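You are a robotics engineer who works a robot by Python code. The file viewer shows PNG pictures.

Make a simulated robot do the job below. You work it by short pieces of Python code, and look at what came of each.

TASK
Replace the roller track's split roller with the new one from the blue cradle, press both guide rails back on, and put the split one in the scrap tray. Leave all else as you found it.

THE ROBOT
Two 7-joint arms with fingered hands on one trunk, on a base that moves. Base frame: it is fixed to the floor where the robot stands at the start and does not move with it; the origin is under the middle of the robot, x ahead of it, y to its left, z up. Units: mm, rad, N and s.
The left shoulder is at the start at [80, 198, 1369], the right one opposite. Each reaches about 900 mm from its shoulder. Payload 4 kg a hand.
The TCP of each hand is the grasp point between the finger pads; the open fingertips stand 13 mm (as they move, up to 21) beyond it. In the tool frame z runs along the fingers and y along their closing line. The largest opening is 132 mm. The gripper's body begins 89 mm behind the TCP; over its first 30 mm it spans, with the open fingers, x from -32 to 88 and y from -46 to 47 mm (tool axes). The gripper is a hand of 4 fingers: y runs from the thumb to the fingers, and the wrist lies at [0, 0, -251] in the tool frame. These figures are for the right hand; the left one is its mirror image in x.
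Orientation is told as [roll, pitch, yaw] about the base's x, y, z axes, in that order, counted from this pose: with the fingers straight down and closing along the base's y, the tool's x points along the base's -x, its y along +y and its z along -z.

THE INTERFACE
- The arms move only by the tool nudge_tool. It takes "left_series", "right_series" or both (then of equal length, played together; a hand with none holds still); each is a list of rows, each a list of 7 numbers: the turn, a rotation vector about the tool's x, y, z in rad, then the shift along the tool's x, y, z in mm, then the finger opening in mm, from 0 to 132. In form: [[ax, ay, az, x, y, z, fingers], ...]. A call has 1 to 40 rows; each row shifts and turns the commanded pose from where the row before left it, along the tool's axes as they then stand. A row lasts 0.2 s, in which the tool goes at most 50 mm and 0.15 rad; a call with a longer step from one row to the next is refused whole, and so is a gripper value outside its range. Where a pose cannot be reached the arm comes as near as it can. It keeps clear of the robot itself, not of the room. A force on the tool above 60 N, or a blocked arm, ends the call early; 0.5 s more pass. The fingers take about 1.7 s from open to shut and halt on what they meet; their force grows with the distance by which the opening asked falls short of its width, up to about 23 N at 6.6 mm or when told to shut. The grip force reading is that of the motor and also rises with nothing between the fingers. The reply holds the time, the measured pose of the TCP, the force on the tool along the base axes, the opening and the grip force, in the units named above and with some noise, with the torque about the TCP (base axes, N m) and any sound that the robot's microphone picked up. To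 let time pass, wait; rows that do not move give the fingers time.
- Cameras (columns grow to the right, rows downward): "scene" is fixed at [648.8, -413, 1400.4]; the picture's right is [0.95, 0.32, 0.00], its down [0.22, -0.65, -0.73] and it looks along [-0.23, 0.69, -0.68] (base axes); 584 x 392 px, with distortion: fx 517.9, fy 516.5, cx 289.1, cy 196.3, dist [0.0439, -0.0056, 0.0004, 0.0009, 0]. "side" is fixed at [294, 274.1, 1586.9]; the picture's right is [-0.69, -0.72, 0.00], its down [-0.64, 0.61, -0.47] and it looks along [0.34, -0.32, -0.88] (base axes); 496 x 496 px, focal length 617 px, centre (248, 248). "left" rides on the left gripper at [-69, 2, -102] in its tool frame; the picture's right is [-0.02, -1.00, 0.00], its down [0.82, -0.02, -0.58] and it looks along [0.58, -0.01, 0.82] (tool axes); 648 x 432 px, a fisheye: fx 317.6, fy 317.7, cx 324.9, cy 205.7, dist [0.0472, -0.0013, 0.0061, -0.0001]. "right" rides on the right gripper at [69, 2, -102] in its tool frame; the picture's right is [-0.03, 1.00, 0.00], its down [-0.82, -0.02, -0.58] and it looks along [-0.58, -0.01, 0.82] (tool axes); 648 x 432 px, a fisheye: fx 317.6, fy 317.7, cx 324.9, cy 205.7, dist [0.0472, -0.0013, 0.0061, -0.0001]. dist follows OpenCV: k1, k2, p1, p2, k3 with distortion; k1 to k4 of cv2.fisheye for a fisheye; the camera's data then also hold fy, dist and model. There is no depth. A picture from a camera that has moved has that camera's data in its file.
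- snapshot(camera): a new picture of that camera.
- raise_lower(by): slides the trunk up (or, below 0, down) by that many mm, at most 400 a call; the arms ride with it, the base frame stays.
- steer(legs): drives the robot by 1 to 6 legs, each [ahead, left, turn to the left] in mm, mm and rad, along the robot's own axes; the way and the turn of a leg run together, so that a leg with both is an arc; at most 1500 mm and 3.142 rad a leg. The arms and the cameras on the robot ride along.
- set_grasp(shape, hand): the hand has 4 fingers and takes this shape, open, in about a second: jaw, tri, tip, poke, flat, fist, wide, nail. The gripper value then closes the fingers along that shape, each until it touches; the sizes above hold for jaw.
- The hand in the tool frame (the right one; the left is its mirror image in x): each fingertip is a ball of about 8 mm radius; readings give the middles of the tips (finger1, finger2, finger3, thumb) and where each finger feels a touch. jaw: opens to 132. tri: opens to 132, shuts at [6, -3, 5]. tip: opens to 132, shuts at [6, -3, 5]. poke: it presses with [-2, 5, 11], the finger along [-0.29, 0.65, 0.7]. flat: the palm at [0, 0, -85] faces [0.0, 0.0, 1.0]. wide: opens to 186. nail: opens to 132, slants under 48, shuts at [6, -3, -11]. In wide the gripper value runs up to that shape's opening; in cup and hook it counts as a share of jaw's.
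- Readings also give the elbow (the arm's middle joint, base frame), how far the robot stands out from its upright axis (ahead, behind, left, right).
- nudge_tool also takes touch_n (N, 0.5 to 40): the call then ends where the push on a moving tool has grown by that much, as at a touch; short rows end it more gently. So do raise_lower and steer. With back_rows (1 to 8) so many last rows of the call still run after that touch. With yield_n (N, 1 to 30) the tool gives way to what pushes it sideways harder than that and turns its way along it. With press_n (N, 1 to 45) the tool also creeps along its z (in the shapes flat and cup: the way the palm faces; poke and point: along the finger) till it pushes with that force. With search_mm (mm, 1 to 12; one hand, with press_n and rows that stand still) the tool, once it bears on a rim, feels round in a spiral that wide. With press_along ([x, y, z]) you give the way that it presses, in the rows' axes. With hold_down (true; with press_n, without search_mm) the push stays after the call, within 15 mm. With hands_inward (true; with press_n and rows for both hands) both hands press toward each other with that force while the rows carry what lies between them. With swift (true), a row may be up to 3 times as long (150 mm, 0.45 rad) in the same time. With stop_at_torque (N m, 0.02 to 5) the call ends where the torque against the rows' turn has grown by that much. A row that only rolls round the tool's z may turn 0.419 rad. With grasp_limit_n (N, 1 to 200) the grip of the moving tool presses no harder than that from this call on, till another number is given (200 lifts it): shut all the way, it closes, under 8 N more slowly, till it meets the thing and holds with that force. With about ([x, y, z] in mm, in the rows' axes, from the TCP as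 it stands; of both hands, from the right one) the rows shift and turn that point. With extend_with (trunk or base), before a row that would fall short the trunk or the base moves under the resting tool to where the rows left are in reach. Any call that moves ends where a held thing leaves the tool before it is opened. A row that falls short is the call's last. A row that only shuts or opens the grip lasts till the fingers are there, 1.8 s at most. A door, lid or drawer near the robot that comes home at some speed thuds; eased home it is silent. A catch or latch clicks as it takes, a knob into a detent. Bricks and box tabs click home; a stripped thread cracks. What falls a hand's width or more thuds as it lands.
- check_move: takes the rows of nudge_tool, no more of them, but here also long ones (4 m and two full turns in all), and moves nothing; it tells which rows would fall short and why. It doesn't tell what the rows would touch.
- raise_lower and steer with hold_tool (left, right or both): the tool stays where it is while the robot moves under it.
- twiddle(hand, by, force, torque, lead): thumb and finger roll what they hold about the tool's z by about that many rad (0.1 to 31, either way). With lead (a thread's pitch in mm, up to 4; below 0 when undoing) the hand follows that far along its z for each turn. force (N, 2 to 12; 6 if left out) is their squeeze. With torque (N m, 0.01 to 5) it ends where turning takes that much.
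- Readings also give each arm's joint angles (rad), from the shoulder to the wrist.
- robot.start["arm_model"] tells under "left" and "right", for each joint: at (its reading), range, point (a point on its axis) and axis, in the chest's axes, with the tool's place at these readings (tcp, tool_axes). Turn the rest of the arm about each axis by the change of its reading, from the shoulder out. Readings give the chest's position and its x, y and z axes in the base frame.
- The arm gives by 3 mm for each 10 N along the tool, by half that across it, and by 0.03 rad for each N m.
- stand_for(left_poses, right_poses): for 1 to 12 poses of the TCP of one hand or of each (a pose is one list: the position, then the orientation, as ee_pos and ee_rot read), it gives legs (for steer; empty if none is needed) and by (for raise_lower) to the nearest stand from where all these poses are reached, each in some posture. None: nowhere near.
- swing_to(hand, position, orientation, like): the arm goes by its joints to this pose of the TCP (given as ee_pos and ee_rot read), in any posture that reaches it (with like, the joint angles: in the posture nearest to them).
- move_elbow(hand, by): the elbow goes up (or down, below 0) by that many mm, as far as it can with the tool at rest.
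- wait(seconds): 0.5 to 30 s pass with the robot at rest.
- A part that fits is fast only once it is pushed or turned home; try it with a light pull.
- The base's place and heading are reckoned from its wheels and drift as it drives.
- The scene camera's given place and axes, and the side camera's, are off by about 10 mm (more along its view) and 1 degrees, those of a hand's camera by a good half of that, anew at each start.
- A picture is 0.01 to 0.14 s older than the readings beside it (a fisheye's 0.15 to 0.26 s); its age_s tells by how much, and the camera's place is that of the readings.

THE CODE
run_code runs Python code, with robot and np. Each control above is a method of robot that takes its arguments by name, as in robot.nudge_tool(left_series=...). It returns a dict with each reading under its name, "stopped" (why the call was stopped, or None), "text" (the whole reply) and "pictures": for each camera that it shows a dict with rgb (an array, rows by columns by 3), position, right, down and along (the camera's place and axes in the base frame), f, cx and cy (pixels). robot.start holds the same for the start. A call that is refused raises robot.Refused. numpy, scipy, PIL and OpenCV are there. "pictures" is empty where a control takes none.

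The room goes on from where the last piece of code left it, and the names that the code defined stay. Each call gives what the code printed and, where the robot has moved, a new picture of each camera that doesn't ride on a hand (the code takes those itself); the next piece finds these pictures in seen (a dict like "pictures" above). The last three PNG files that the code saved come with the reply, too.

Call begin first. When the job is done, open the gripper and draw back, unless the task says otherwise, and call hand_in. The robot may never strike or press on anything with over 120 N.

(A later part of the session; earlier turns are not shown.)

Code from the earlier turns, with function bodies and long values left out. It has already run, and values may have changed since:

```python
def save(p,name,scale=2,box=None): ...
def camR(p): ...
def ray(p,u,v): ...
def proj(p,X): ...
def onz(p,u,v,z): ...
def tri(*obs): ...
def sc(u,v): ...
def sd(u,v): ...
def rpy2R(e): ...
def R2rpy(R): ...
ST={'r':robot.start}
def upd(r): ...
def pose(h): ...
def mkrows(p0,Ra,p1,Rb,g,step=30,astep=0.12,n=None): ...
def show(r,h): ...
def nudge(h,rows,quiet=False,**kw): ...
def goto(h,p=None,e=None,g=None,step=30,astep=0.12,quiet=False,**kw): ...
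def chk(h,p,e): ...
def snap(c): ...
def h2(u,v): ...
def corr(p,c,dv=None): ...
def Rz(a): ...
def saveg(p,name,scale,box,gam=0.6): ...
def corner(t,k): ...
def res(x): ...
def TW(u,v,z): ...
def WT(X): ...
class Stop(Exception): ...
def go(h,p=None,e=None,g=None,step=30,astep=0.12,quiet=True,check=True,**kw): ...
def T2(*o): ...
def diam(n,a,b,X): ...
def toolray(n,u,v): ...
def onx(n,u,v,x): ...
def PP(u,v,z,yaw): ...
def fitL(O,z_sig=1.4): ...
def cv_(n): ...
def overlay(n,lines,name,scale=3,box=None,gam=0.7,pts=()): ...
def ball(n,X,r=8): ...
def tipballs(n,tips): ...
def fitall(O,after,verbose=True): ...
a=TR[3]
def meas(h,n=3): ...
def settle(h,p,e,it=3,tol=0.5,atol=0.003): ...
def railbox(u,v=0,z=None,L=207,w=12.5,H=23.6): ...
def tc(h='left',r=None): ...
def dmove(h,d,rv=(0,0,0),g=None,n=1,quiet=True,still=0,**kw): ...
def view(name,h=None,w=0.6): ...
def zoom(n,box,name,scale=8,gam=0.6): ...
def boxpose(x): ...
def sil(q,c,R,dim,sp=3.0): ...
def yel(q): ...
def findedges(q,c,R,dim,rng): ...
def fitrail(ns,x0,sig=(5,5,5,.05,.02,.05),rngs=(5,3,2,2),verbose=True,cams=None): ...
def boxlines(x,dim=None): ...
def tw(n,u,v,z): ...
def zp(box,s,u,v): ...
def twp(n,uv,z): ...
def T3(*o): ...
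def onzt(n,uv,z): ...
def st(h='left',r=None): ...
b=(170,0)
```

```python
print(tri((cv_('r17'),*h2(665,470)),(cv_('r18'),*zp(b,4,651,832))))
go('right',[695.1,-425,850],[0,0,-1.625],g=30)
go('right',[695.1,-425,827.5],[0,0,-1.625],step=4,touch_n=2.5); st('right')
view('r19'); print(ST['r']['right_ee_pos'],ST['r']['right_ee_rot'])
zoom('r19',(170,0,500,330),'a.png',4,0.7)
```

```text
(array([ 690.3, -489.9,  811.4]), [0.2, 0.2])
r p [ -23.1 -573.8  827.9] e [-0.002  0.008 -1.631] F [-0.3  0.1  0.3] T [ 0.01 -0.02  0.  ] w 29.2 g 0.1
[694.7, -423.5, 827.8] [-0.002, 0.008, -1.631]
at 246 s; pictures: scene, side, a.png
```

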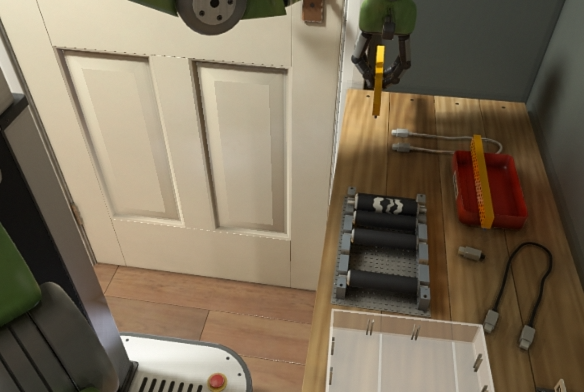

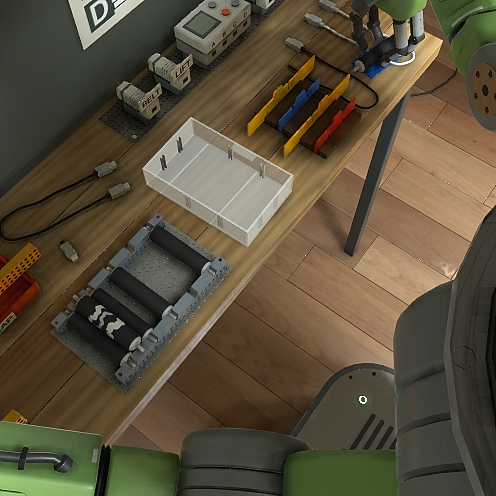

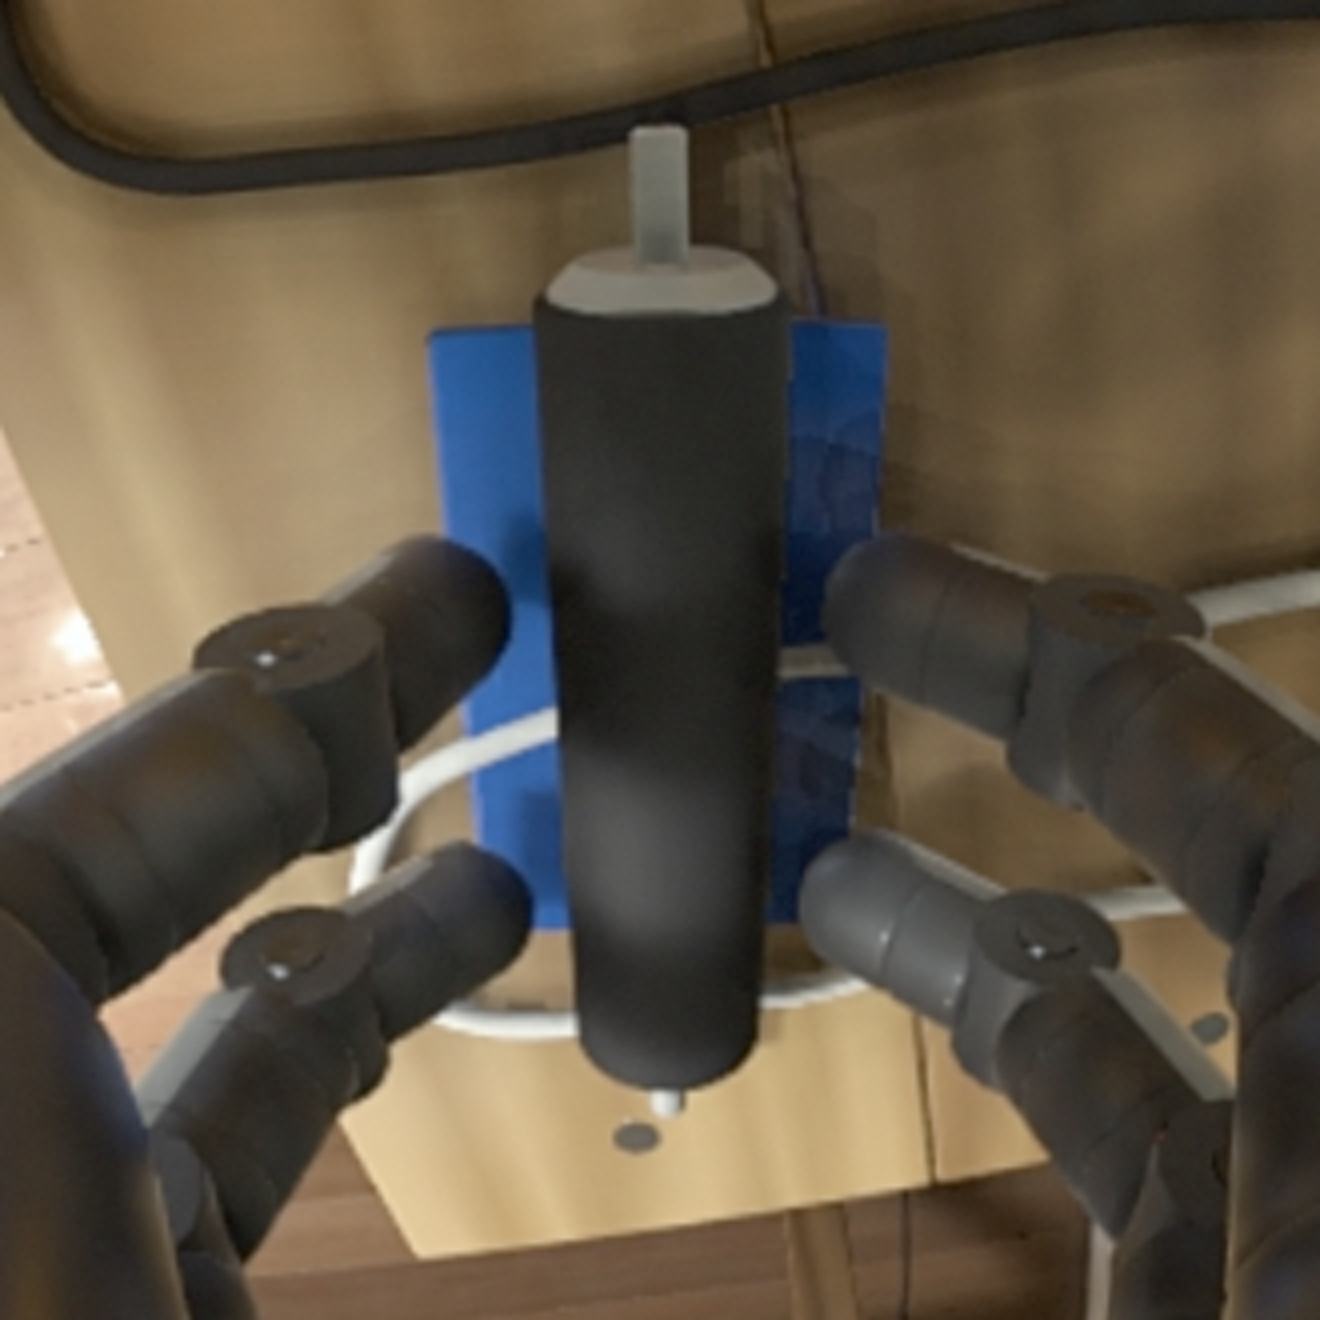

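```python
print(onzt('r19',zp(b,4,660,126),12.6),onzt('r19',zp(b,4,668,1114),12.6))
nudge('right',[[0,0,0,3.4,-0.3,0.8,25]]+[[0,0,0,0,0,0,25]]*2,quiet=True); print(ST['r']['right_ee_pos'],ST['r']['right_ee_rot'])
view('r20'); print(ST['r']['right_ee_pos'],ST['r']['right_ee_rot'])
nudge('right',[[0,0,0,0,0,0,10]]*3,quiet=True,grasp_limit_n=8); st('right')
view('r21'); st('right')
zoom('r21',(170,0,500,330),'a.png',4,0.7)
```

```text
[60.12 -1.16 12.6 ] [-65.72  -0.52  12.6 ]
[695.8, -421.4, 827.0] [-0.002, 0.008, -1.631]
[695.8, -421.4, 827.0] [0.0, 0.008, -1.631]
r p [ -21.8 -571.8  827. ] e [-0.003  0.005 -1.63 ] F [-0.  -0.   0.2] T [-0.01  0.01 -0.03] w 18.7 g 8.0 right_touch: [[17.9, 10.6, 7.1], [-18.2, 11.3, 7.5], [-18.0, -10.5, 6.4], [18.0, -10.8, 7.7]]
r p [ -21.8 -571.8  827.1] e [-0.003  0.005 -1.63 ] F [-0.2 -0.3  0.2] T [-0.01  0.    0.02] w 18.7 g 8.3 right_touch: [[18.0, 10.9, 6.4], [-17.6, 11.6, 7.3], [-17.5, -10.8, 6.4], [18.2, -11.0, 6.0]]
at 249 s; pictures: scene, side, a.png
```

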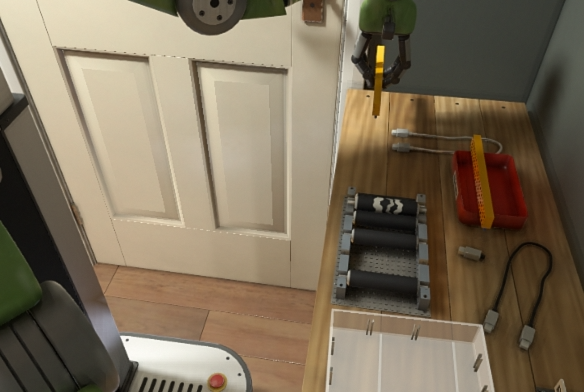

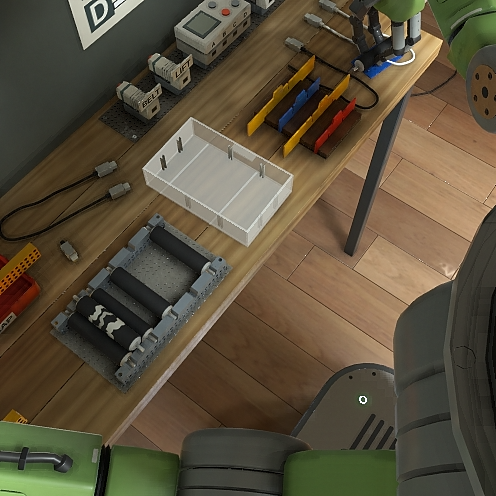

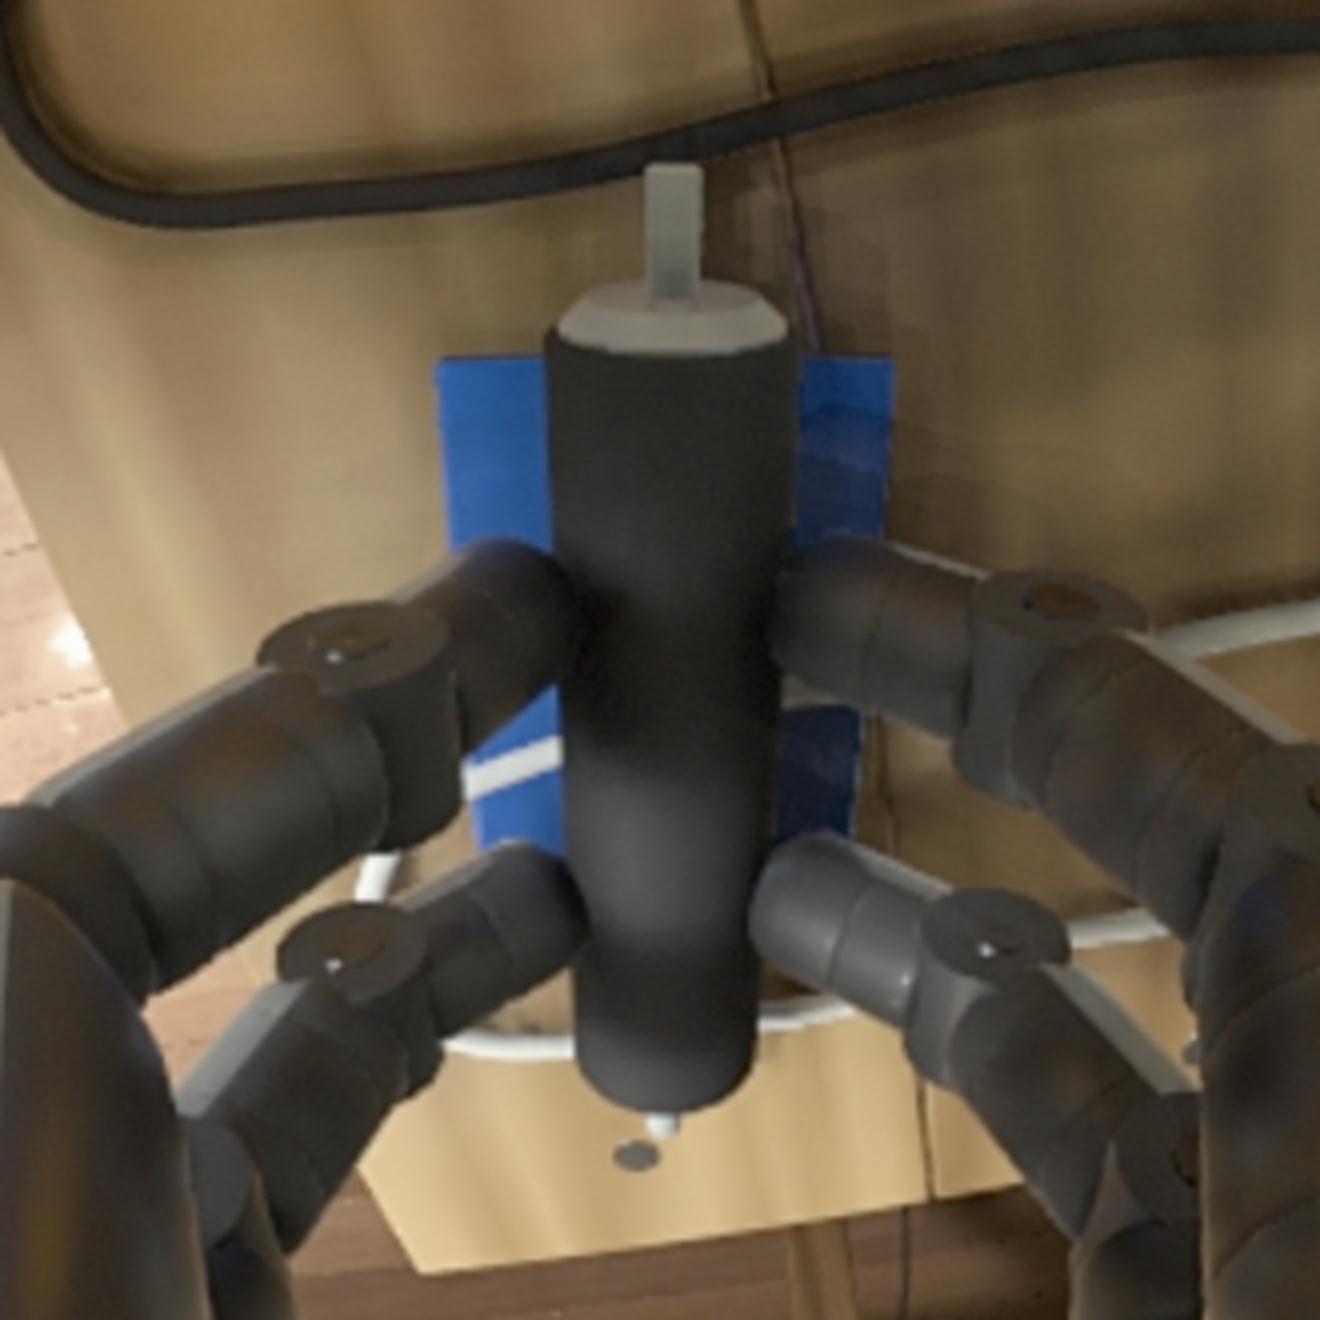

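```python
dmove('right',(0,0,20),n=6,still=2); st('right')
view('r22',w=1.5); st('right'); zoom('r22',(170,0,500,330),'a.png',3,0.7)
assert ST['r']['right_grip_width']>15
go('right',[700,-420,925],[0,0,-1.62],step=15)
go('right',[730,-230,925],[0,0,-0.5],step=20,astep=0.1); st('right')
go('right',TW(0,-60,915),[0,0,0.148],step=20,astep=0.1)
go('right',TW(0,-41,875),[0,0,0.148],step=10)
go('right',TW(0,-41,856),[0,0,0.148],step=6)
view('r23'); st('right'); zoom('r23',(170,0,500,330),'b.png',4,0.7)
```

```text
r p [ -22.4 -571.2  846.2] e [-0.003  0.005 -1.63 ] F [ 0. -0.  0.] T [ 0.04 -0.03 -0.04] w 18.7 g 7.9 right_touch: [[18.7, 11.5, 7.3], [-18.2, 11.7, 7.4], [-17.1, -11.9, 6.7], [17.8, -11.0, 6.7]]
r p [ -22.4 -571.6  846.3] e [-0.001  0.007 -1.632] F [-0.1  0.1 -0.2] T [ 0.03 -0.    0.03] w 18.7 g 7.6 right_touch: [[17.5, 11.1, 7.2], [-18.2, 10.9, 7.6], [-17.9, -11.3, 6.5], [18.1, -10.7, 6.9]]
r p [  39.6 -388.6  925.3] e [ 0.006  0.005 -0.501] F [ 0.1  0.3 -1. ] T [ 0.02 -0.01  0.  ] w 18.0 g 8.2 right_touch: [[18.0, 11.6, 7.4], [-18.6, 10.6, 7.5], [-17.6, -11.5, 7.6], [18.2, -10.8, 7.6]]
r p [ -0.3 -40.9 857. ] e [0.    0.002 0.148] F [-0.3  0.1 -0.2] T [0.   0.02 0.01] w 17.6 g 8.4 right_touch: [[17.7, 10.6, 7.5], [-18.1, 10.8, 7.8], [-17.8, -10.0, 7.1], [17.6, -12.1, 6.8]]
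at 265 s; pictures: scene, side, a.png, b.png
```

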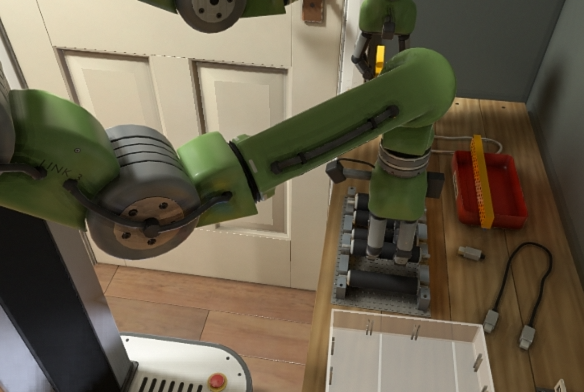

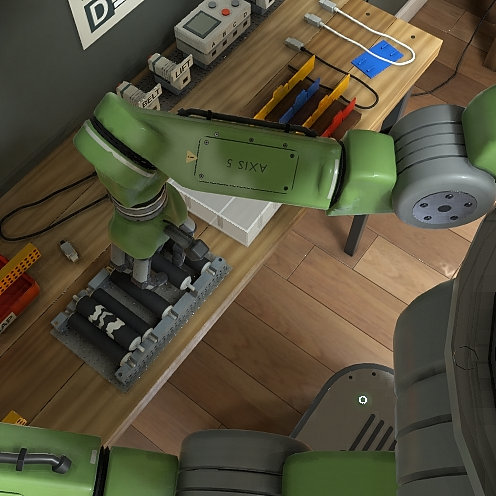

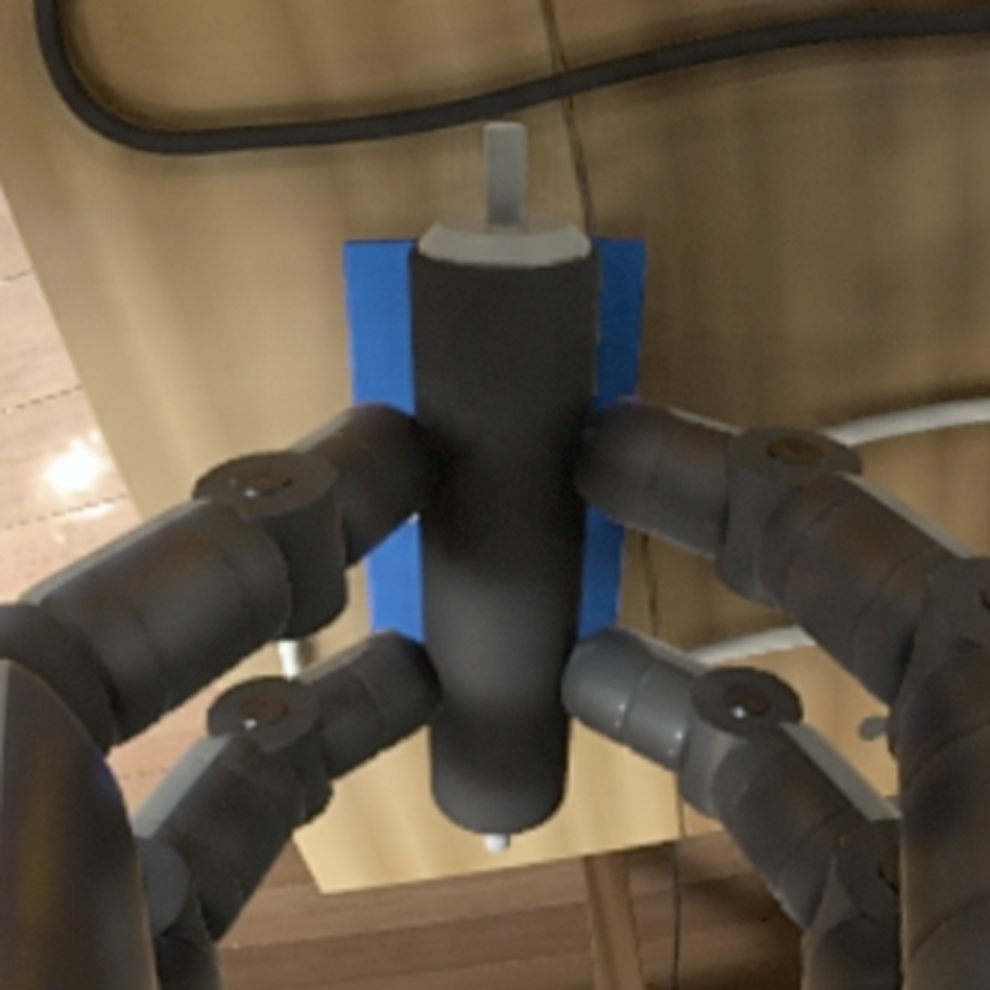

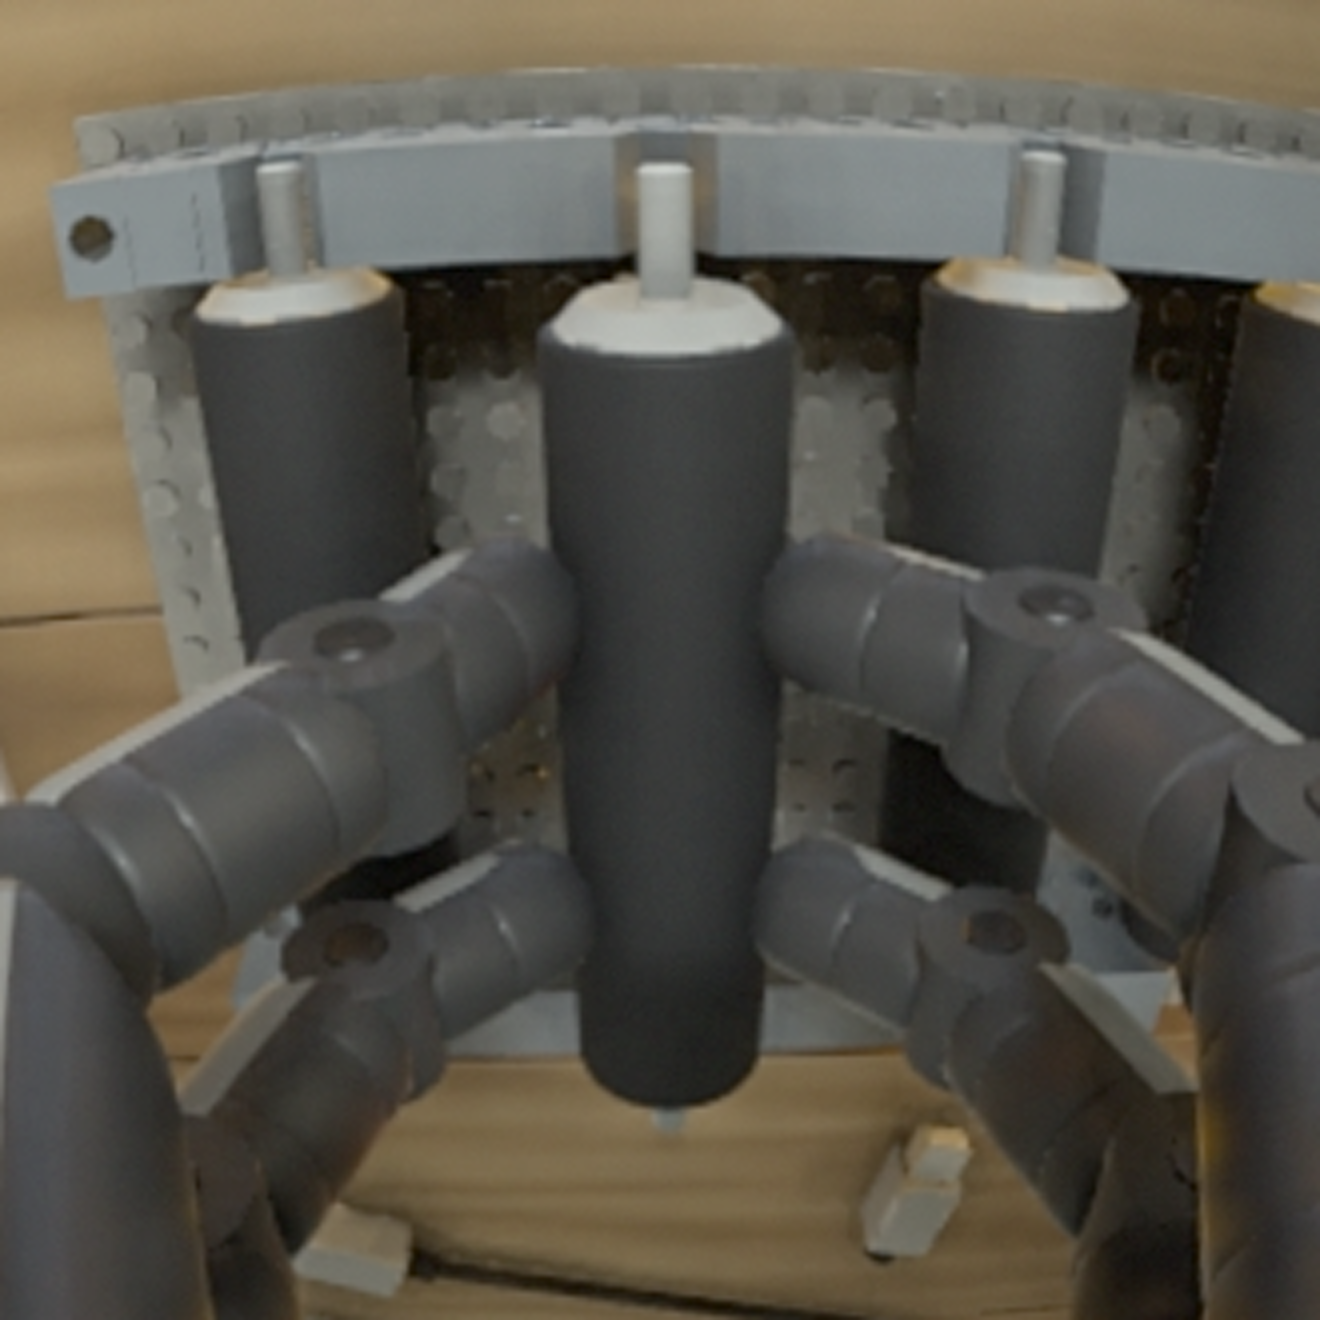

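```python
dmove('right',(0.5,0,-22),n=26,touch_n=2.0); st('right')
view('r24'); st('right'); zoom('r24',(170,0,500,330),'b.png',4,0.7)
```

```text
r p [  0.2 -40.9 836.1] e [0.001 0.002 0.148] F [-0.1 -0.1  1. ] T [-0.03 -0.04 -0.02] w 17.6 g 8.0 right_touch: [[18.7, 10.7, 7.2], [-17.8, 11.5, 7.2], [-18.3, -9.6, 7.1], [18.3, -9.9, 7.7]] stopped in row 26 (right hand): the force on the tool changed by as much as was asked; the commanded pose now lies on the row's line, as far along as the tool got
r p [  0.1 -41.  836.1] e [0.001 0.002 0.148] F [0.2 0.4 1.6] T [ 0.01 -0.02  0.01] w 17.6 g 8.0 right_touch: [[18.4, 10.7, 7.1], [-18.3, 10.9, 7.5], [-17.3, -10.2, 7.2], [17.6, -10.4, 7.5]]
at 271 s; pictures: scene, side, b.png
```

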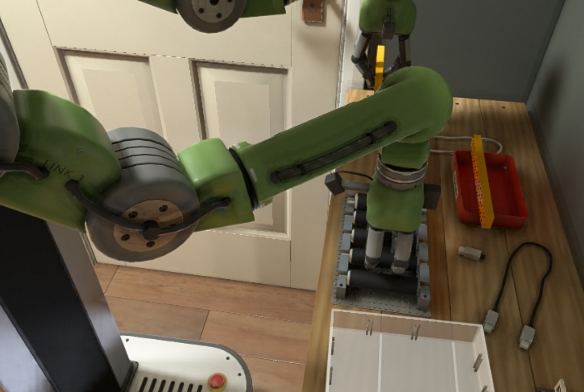

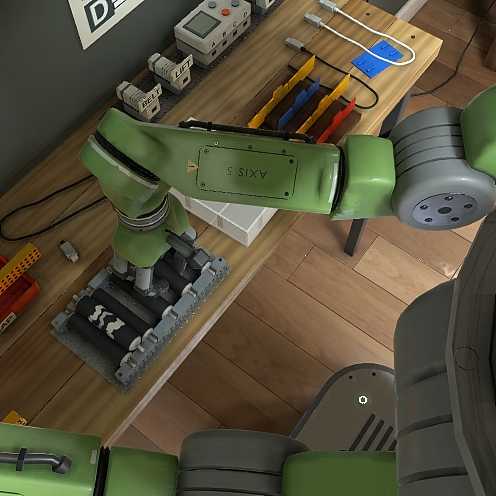

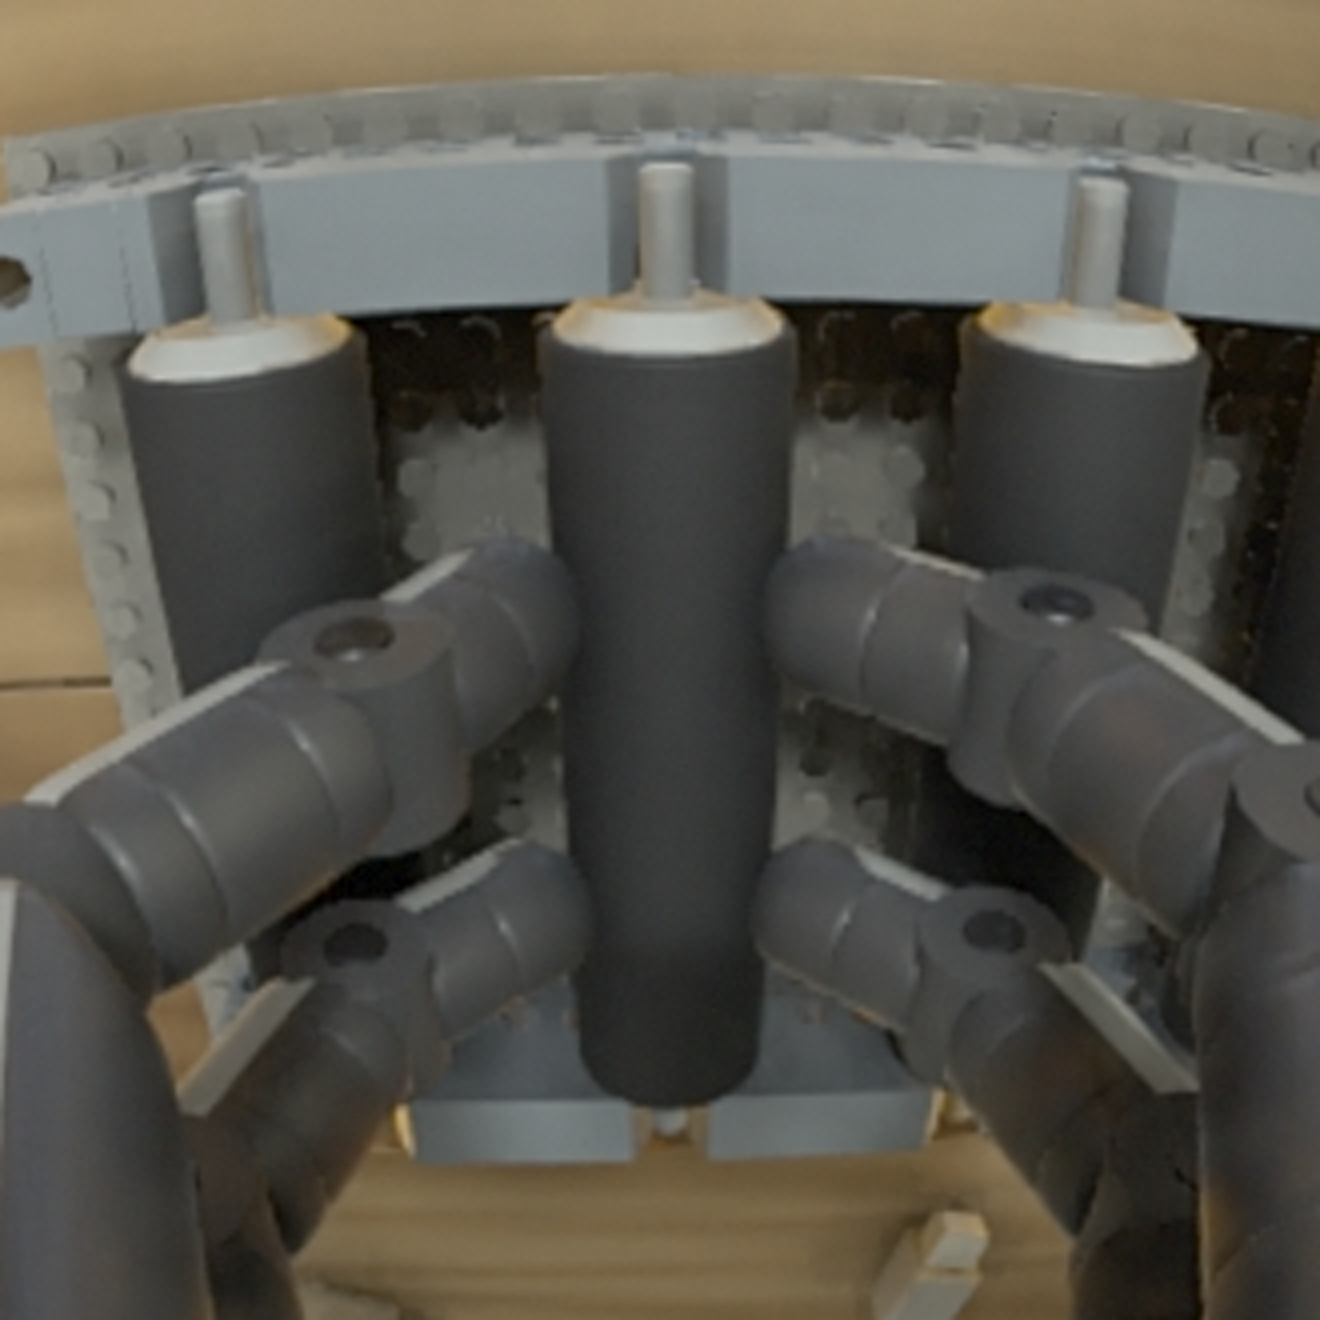

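```python
nudge('right',[[0,0,0,0,0,0,21]]*2,quiet=True); st('right')
dmove('right',(0,0,4),g=23,n=2,still=1); st('right')
dmove('right',(0,0,40),n=5); view('r25',w=1); st('right')
zoom('r25',(170,0,500,330),'a.png',3,0.7)
go('right',TW(0,58,880),[0,0,0.150],g=26)
go('right',TW(0,58,858),[0,0,0.150],step=6); view('r26'); st('right')
zoom('r26',(170,0,500,330),'b.png',4,0.7)
```

```text
r p [  0.1 -41.  836.2] e [0.001 0.002 0.148] F [-0.2 -0.1  1.4] T [ 0.02 -0.   -0.01] w 20.5 g 0.1 right_touch: [[18.4, 10.1, 7.8], [-17.7, 10.4, 8.5], [-17.5, -11.2, 8.3], [18.0, -11.1, 8.4]]
r p [ -0.8 -42.3 838.7] e [0.001 0.002 0.148] F [0.3 0.6 0.4] T [ 0.01 -0.02 -0.02] w 22.9 g 0.1
r p [ -0.  -40.6 878.9] e [0.001 0.002 0.148] F [-0.2  0.2  0.2] T [-0.01 -0.01  0.01] w 23.2 g 0.1
r p [  0.6  58.6 858.6] e [ 0.002 -0.002  0.149] F [ 0.  -0.2 -0.2] T [ 0.04 -0.01  0.04] w 27.2 g 0.1
at 278 s; pictures: scene, side, a.png, b.png
```

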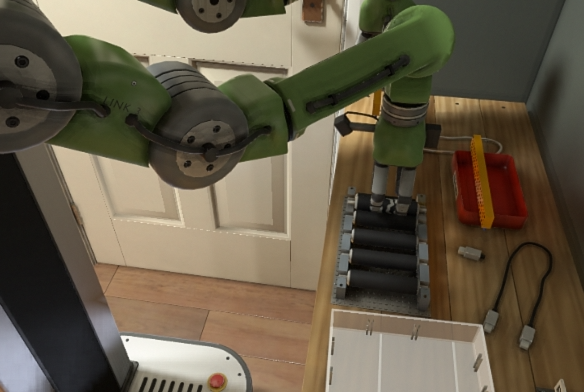

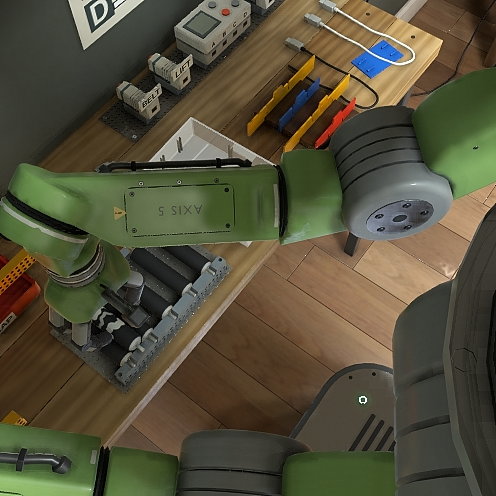

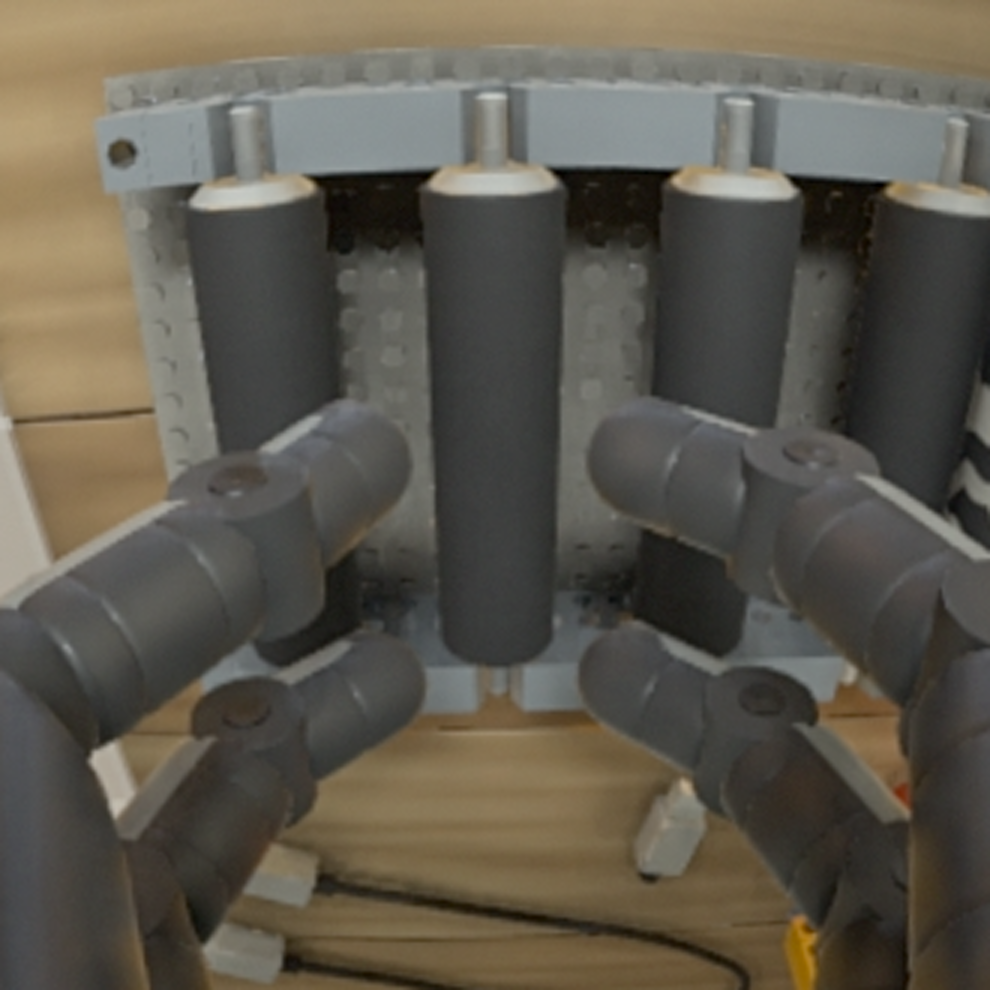

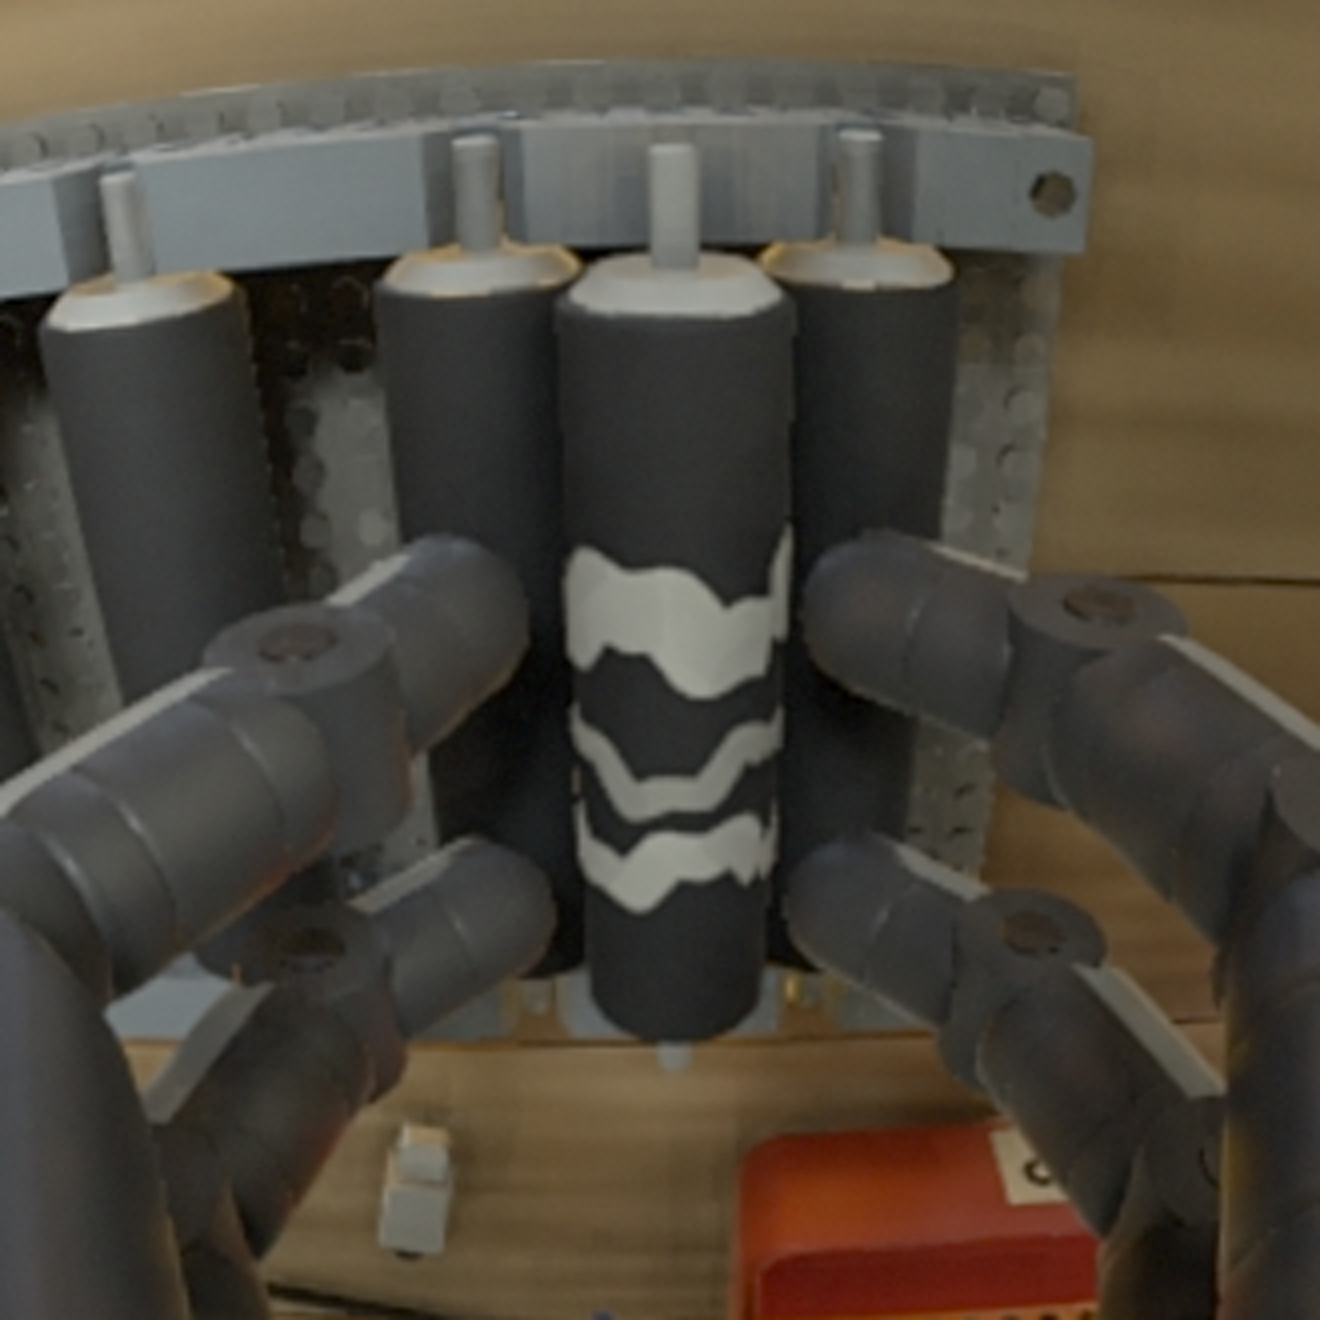

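```python
dmove('right',(-0.5,0.3,-11),n=14,touch_n=3.0); st('right')
nudge('right',[[0,0,0,0,0,0,10]]*3,quiet=True,grasp_limit_n=7); st('right')
dmove('right',(0,0,6),n=3,still=2); st('right')
for i in range(3): upd(robot.wait(seconds=3)); st('right')
view('r27'); zoom('r27',(170,0,500,330),'b.png',3,0.7)
```

```text
r p [  0.7  57.5 849.2] e [ 0.002 -0.002  0.149] F [ 0.6 -1.   1. ] T [-0.03 -0.05  0.05] w 27.3 g 0.1 stopped in row 14 (right hand): the force on the tool changed by as much as was asked; the commanded pose now lies on the row's line, as far along as the tool got
r p [ -0.5  57.7 849.7] e [ 0.002 -0.002  0.149] F [-0.1  1.2  0.8] T [ 0.04 -0.02 -0.04] w 19.2 g 4.8 right_touch: [[17.9, 11.7, 7.7], [-17.8, 12.2, 7.8], [-17.6, -9.3, 7.2], [18.4, -9.7, 7.1]]
r p [  1.3  58.3 855.4] e [ 0.002 -0.002  0.149] F [-0.2 -0.2 -0.5] T [0.03 0.03 0.02] w 18.6 g 5.0 right_touch: [[18.4, 9.6, 7.9], [-18.6, 11.2, 7.8], [-17.3, -8.8, 7.9], [19.3, -8.5, 6.2]]
r p [  1.4  59.5 856.7] e [ 0.002 -0.004  0.149] F [0.  1.1 2.3] T [ 0.   -0.04  0.  ] w 13.1 g 5.1 right_touch: [[18.0, 8.0, 11.1], [-18.2, 7.5, 11.6], [-17.5, -6.3, 10.8], -]
r p [  1.4  59.5 856.7] e [ 0.002 -0.004  0.149] F [0.  1.3 2.5] T [ 0.03 -0.03  0.  ] w 13.1 g 5.1 right_touch: [[18.2, 7.8, 10.7], [-17.8, 7.8, 12.4], [-17.8, -6.2, 11.3], -]
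r p [  1.4  59.5 856.7] e [ 0.002 -0.004  0.149] F [0.3 1.3 2.5] T [ 0.04 -0.05 -0.02] w 13.1 g 4.7 right_touch: [[18.1, 7.5, 11.3], [-17.6, 7.9, 11.9], [-18.2, -6.1, 11.3], -]
at 294 s; pictures: scene, side, b.png
```

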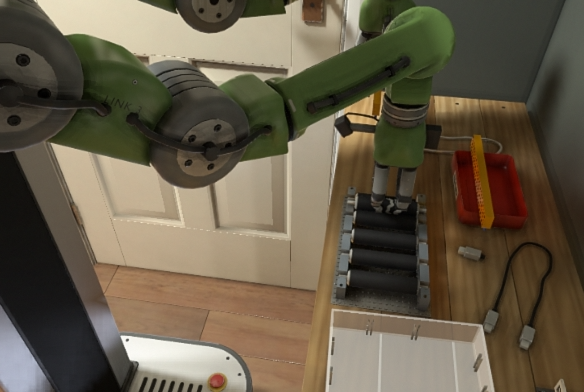

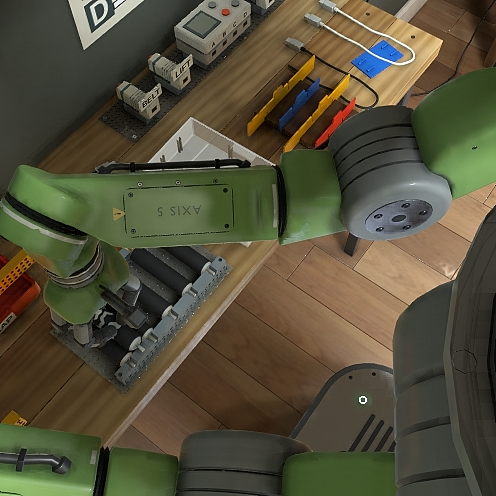

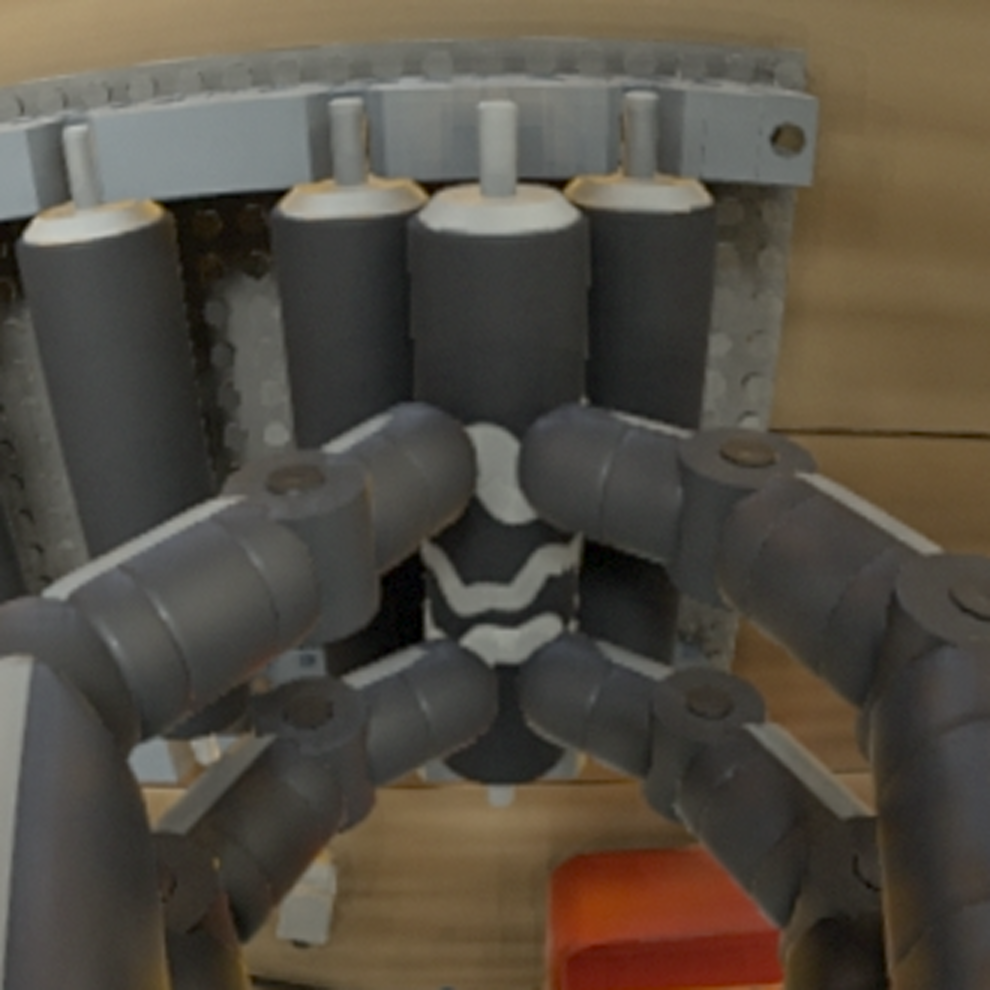

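```python
nudge('right',[[0,0,0,0,0,0,23]]*2,quiet=True); st('right')
view('r28'); st('right')
go('right',TW(0,58.3,854),[0,0,0.149])
dmove('right',(0,0,-8),n=10,touch_n=4.0); st('right')
view('r29'); st('right'); zoom('r29',(170,0,500,330),'a.png',3,0.7)
```

```text
r p [  0.7  57.5 855.7] e [ 0.002 -0.002  0.149] F [-0.1  0.4  0.8] T [-0.02  0.01  0.  ] w 21.6 g 0.0
r p [  0.9  57.7 855.8] e [ 0.002 -0.002  0.149] F [-0.2  0.2  0. ] T [0.01 0.01 0.  ] w 21.7 g 0.1
r p [  0.4  59.1 850.5] e [0.    0.    0.149] F [1.4 0.6 0.1] T [0.01 0.02 0.03] w 22.3 g 0.0 stopped in row 8 (right hand): the force on the tool changed by as much as was asked; the commanded pose now lies on the row's line, as far along as the tool got
r p [  0.3  59.1 850.5] e [ 0.002 -0.002  0.149] F [0.2 0.2 0.2] T [ 0.03  0.03 -0.02] w 24.0 g 0.1
at 298 s; pictures: scene, side, a.png
```

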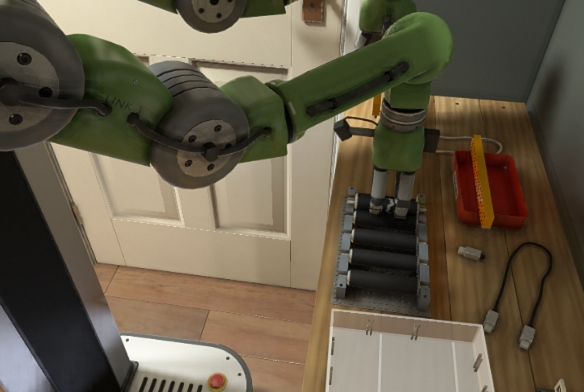

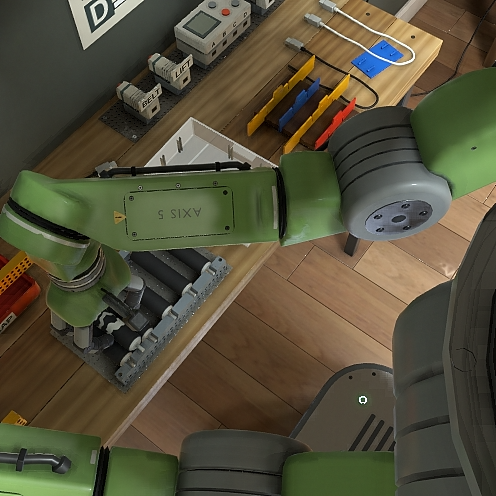

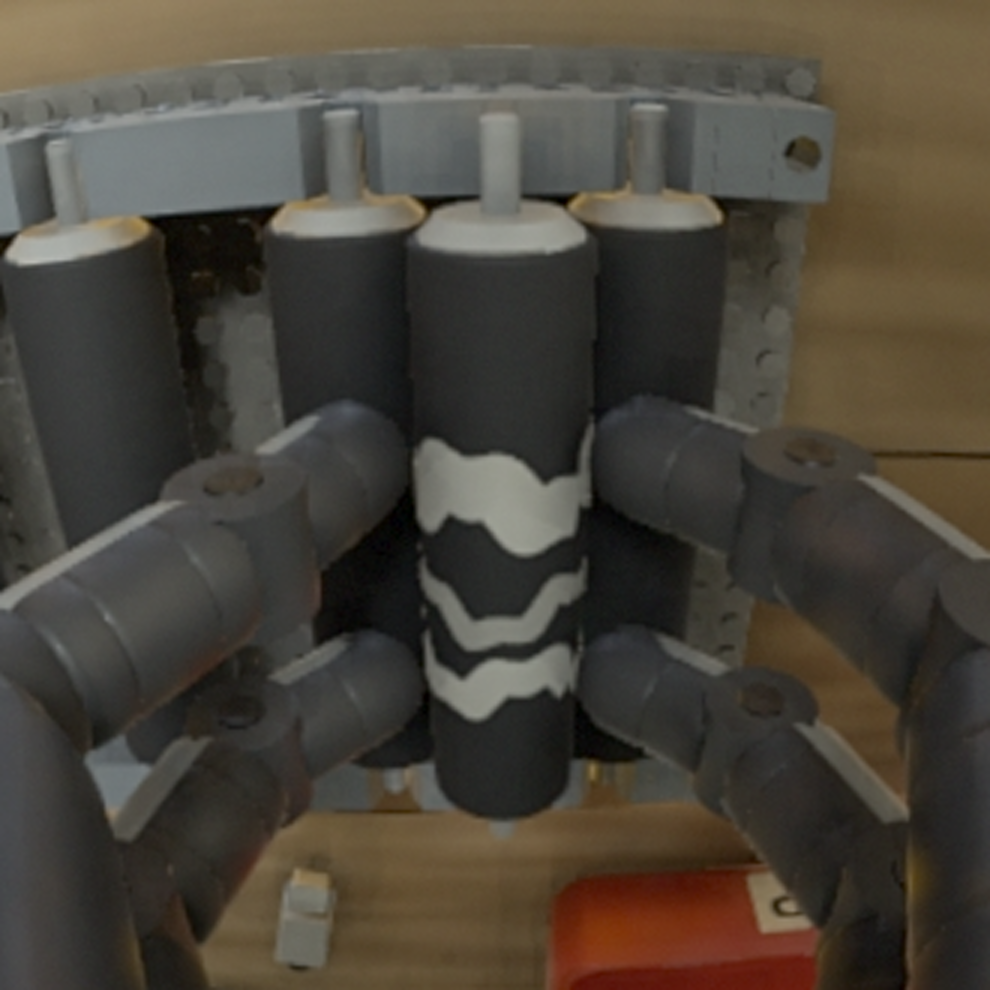

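```python
for i in range(6):
    r=dmove('right',(0,0,-0.8),still=3); st('right')
    if r['right_mean force'][2]>3.5: break
nudge('right',[[0,0,0,0,0,0,10]]*2,quiet=True,grasp_limit_n=8); st('right')
z0=ST['r']['right_ee_pos'][2]; F0=ST['r'].get('right_mean force',ST['r']['right_wrist_force'])[2]
view('r30'); zoom('r30',(170,0,500,330),'a.png',3,0.7)
```

```text
r p [  1.3  57.7 849.9] e [ 0.    -0.002  0.149] F [-0.3  0.2  1.6] T [ 0.01 -0.04  0.02] w 24.5 g 0.0 right_touch: [-, -, [-18.4, -18.3, 14.2], -]
r p [ -0.1  58.9 849.4] e [ 0.    -0.004  0.149] F [ 0.3 -0.2  4.1] T [-0.06  0.03 -0.02] w 22.9 g 0.0 right_touch: [[20.1, 18.1, 14.4], -, [-17.4, -18.2, 14.8], [18.9, -21.4, 13.1]]
r p [ -0.2  59.3 849. ] e [ 0.002 -0.002  0.149] F [ 0.4 -0.2  4.1] T [-0.03  0.01 -0.03] w 17.2 g 4.9 right_touch: [[18.2, 11.2, 7.6], [-17.9, 11.0, 8.0], [-17.9, -10.2, 7.4], [18.2, -12.2, 8.9]]
at 302 s; pictures: scene, side, a.png
```

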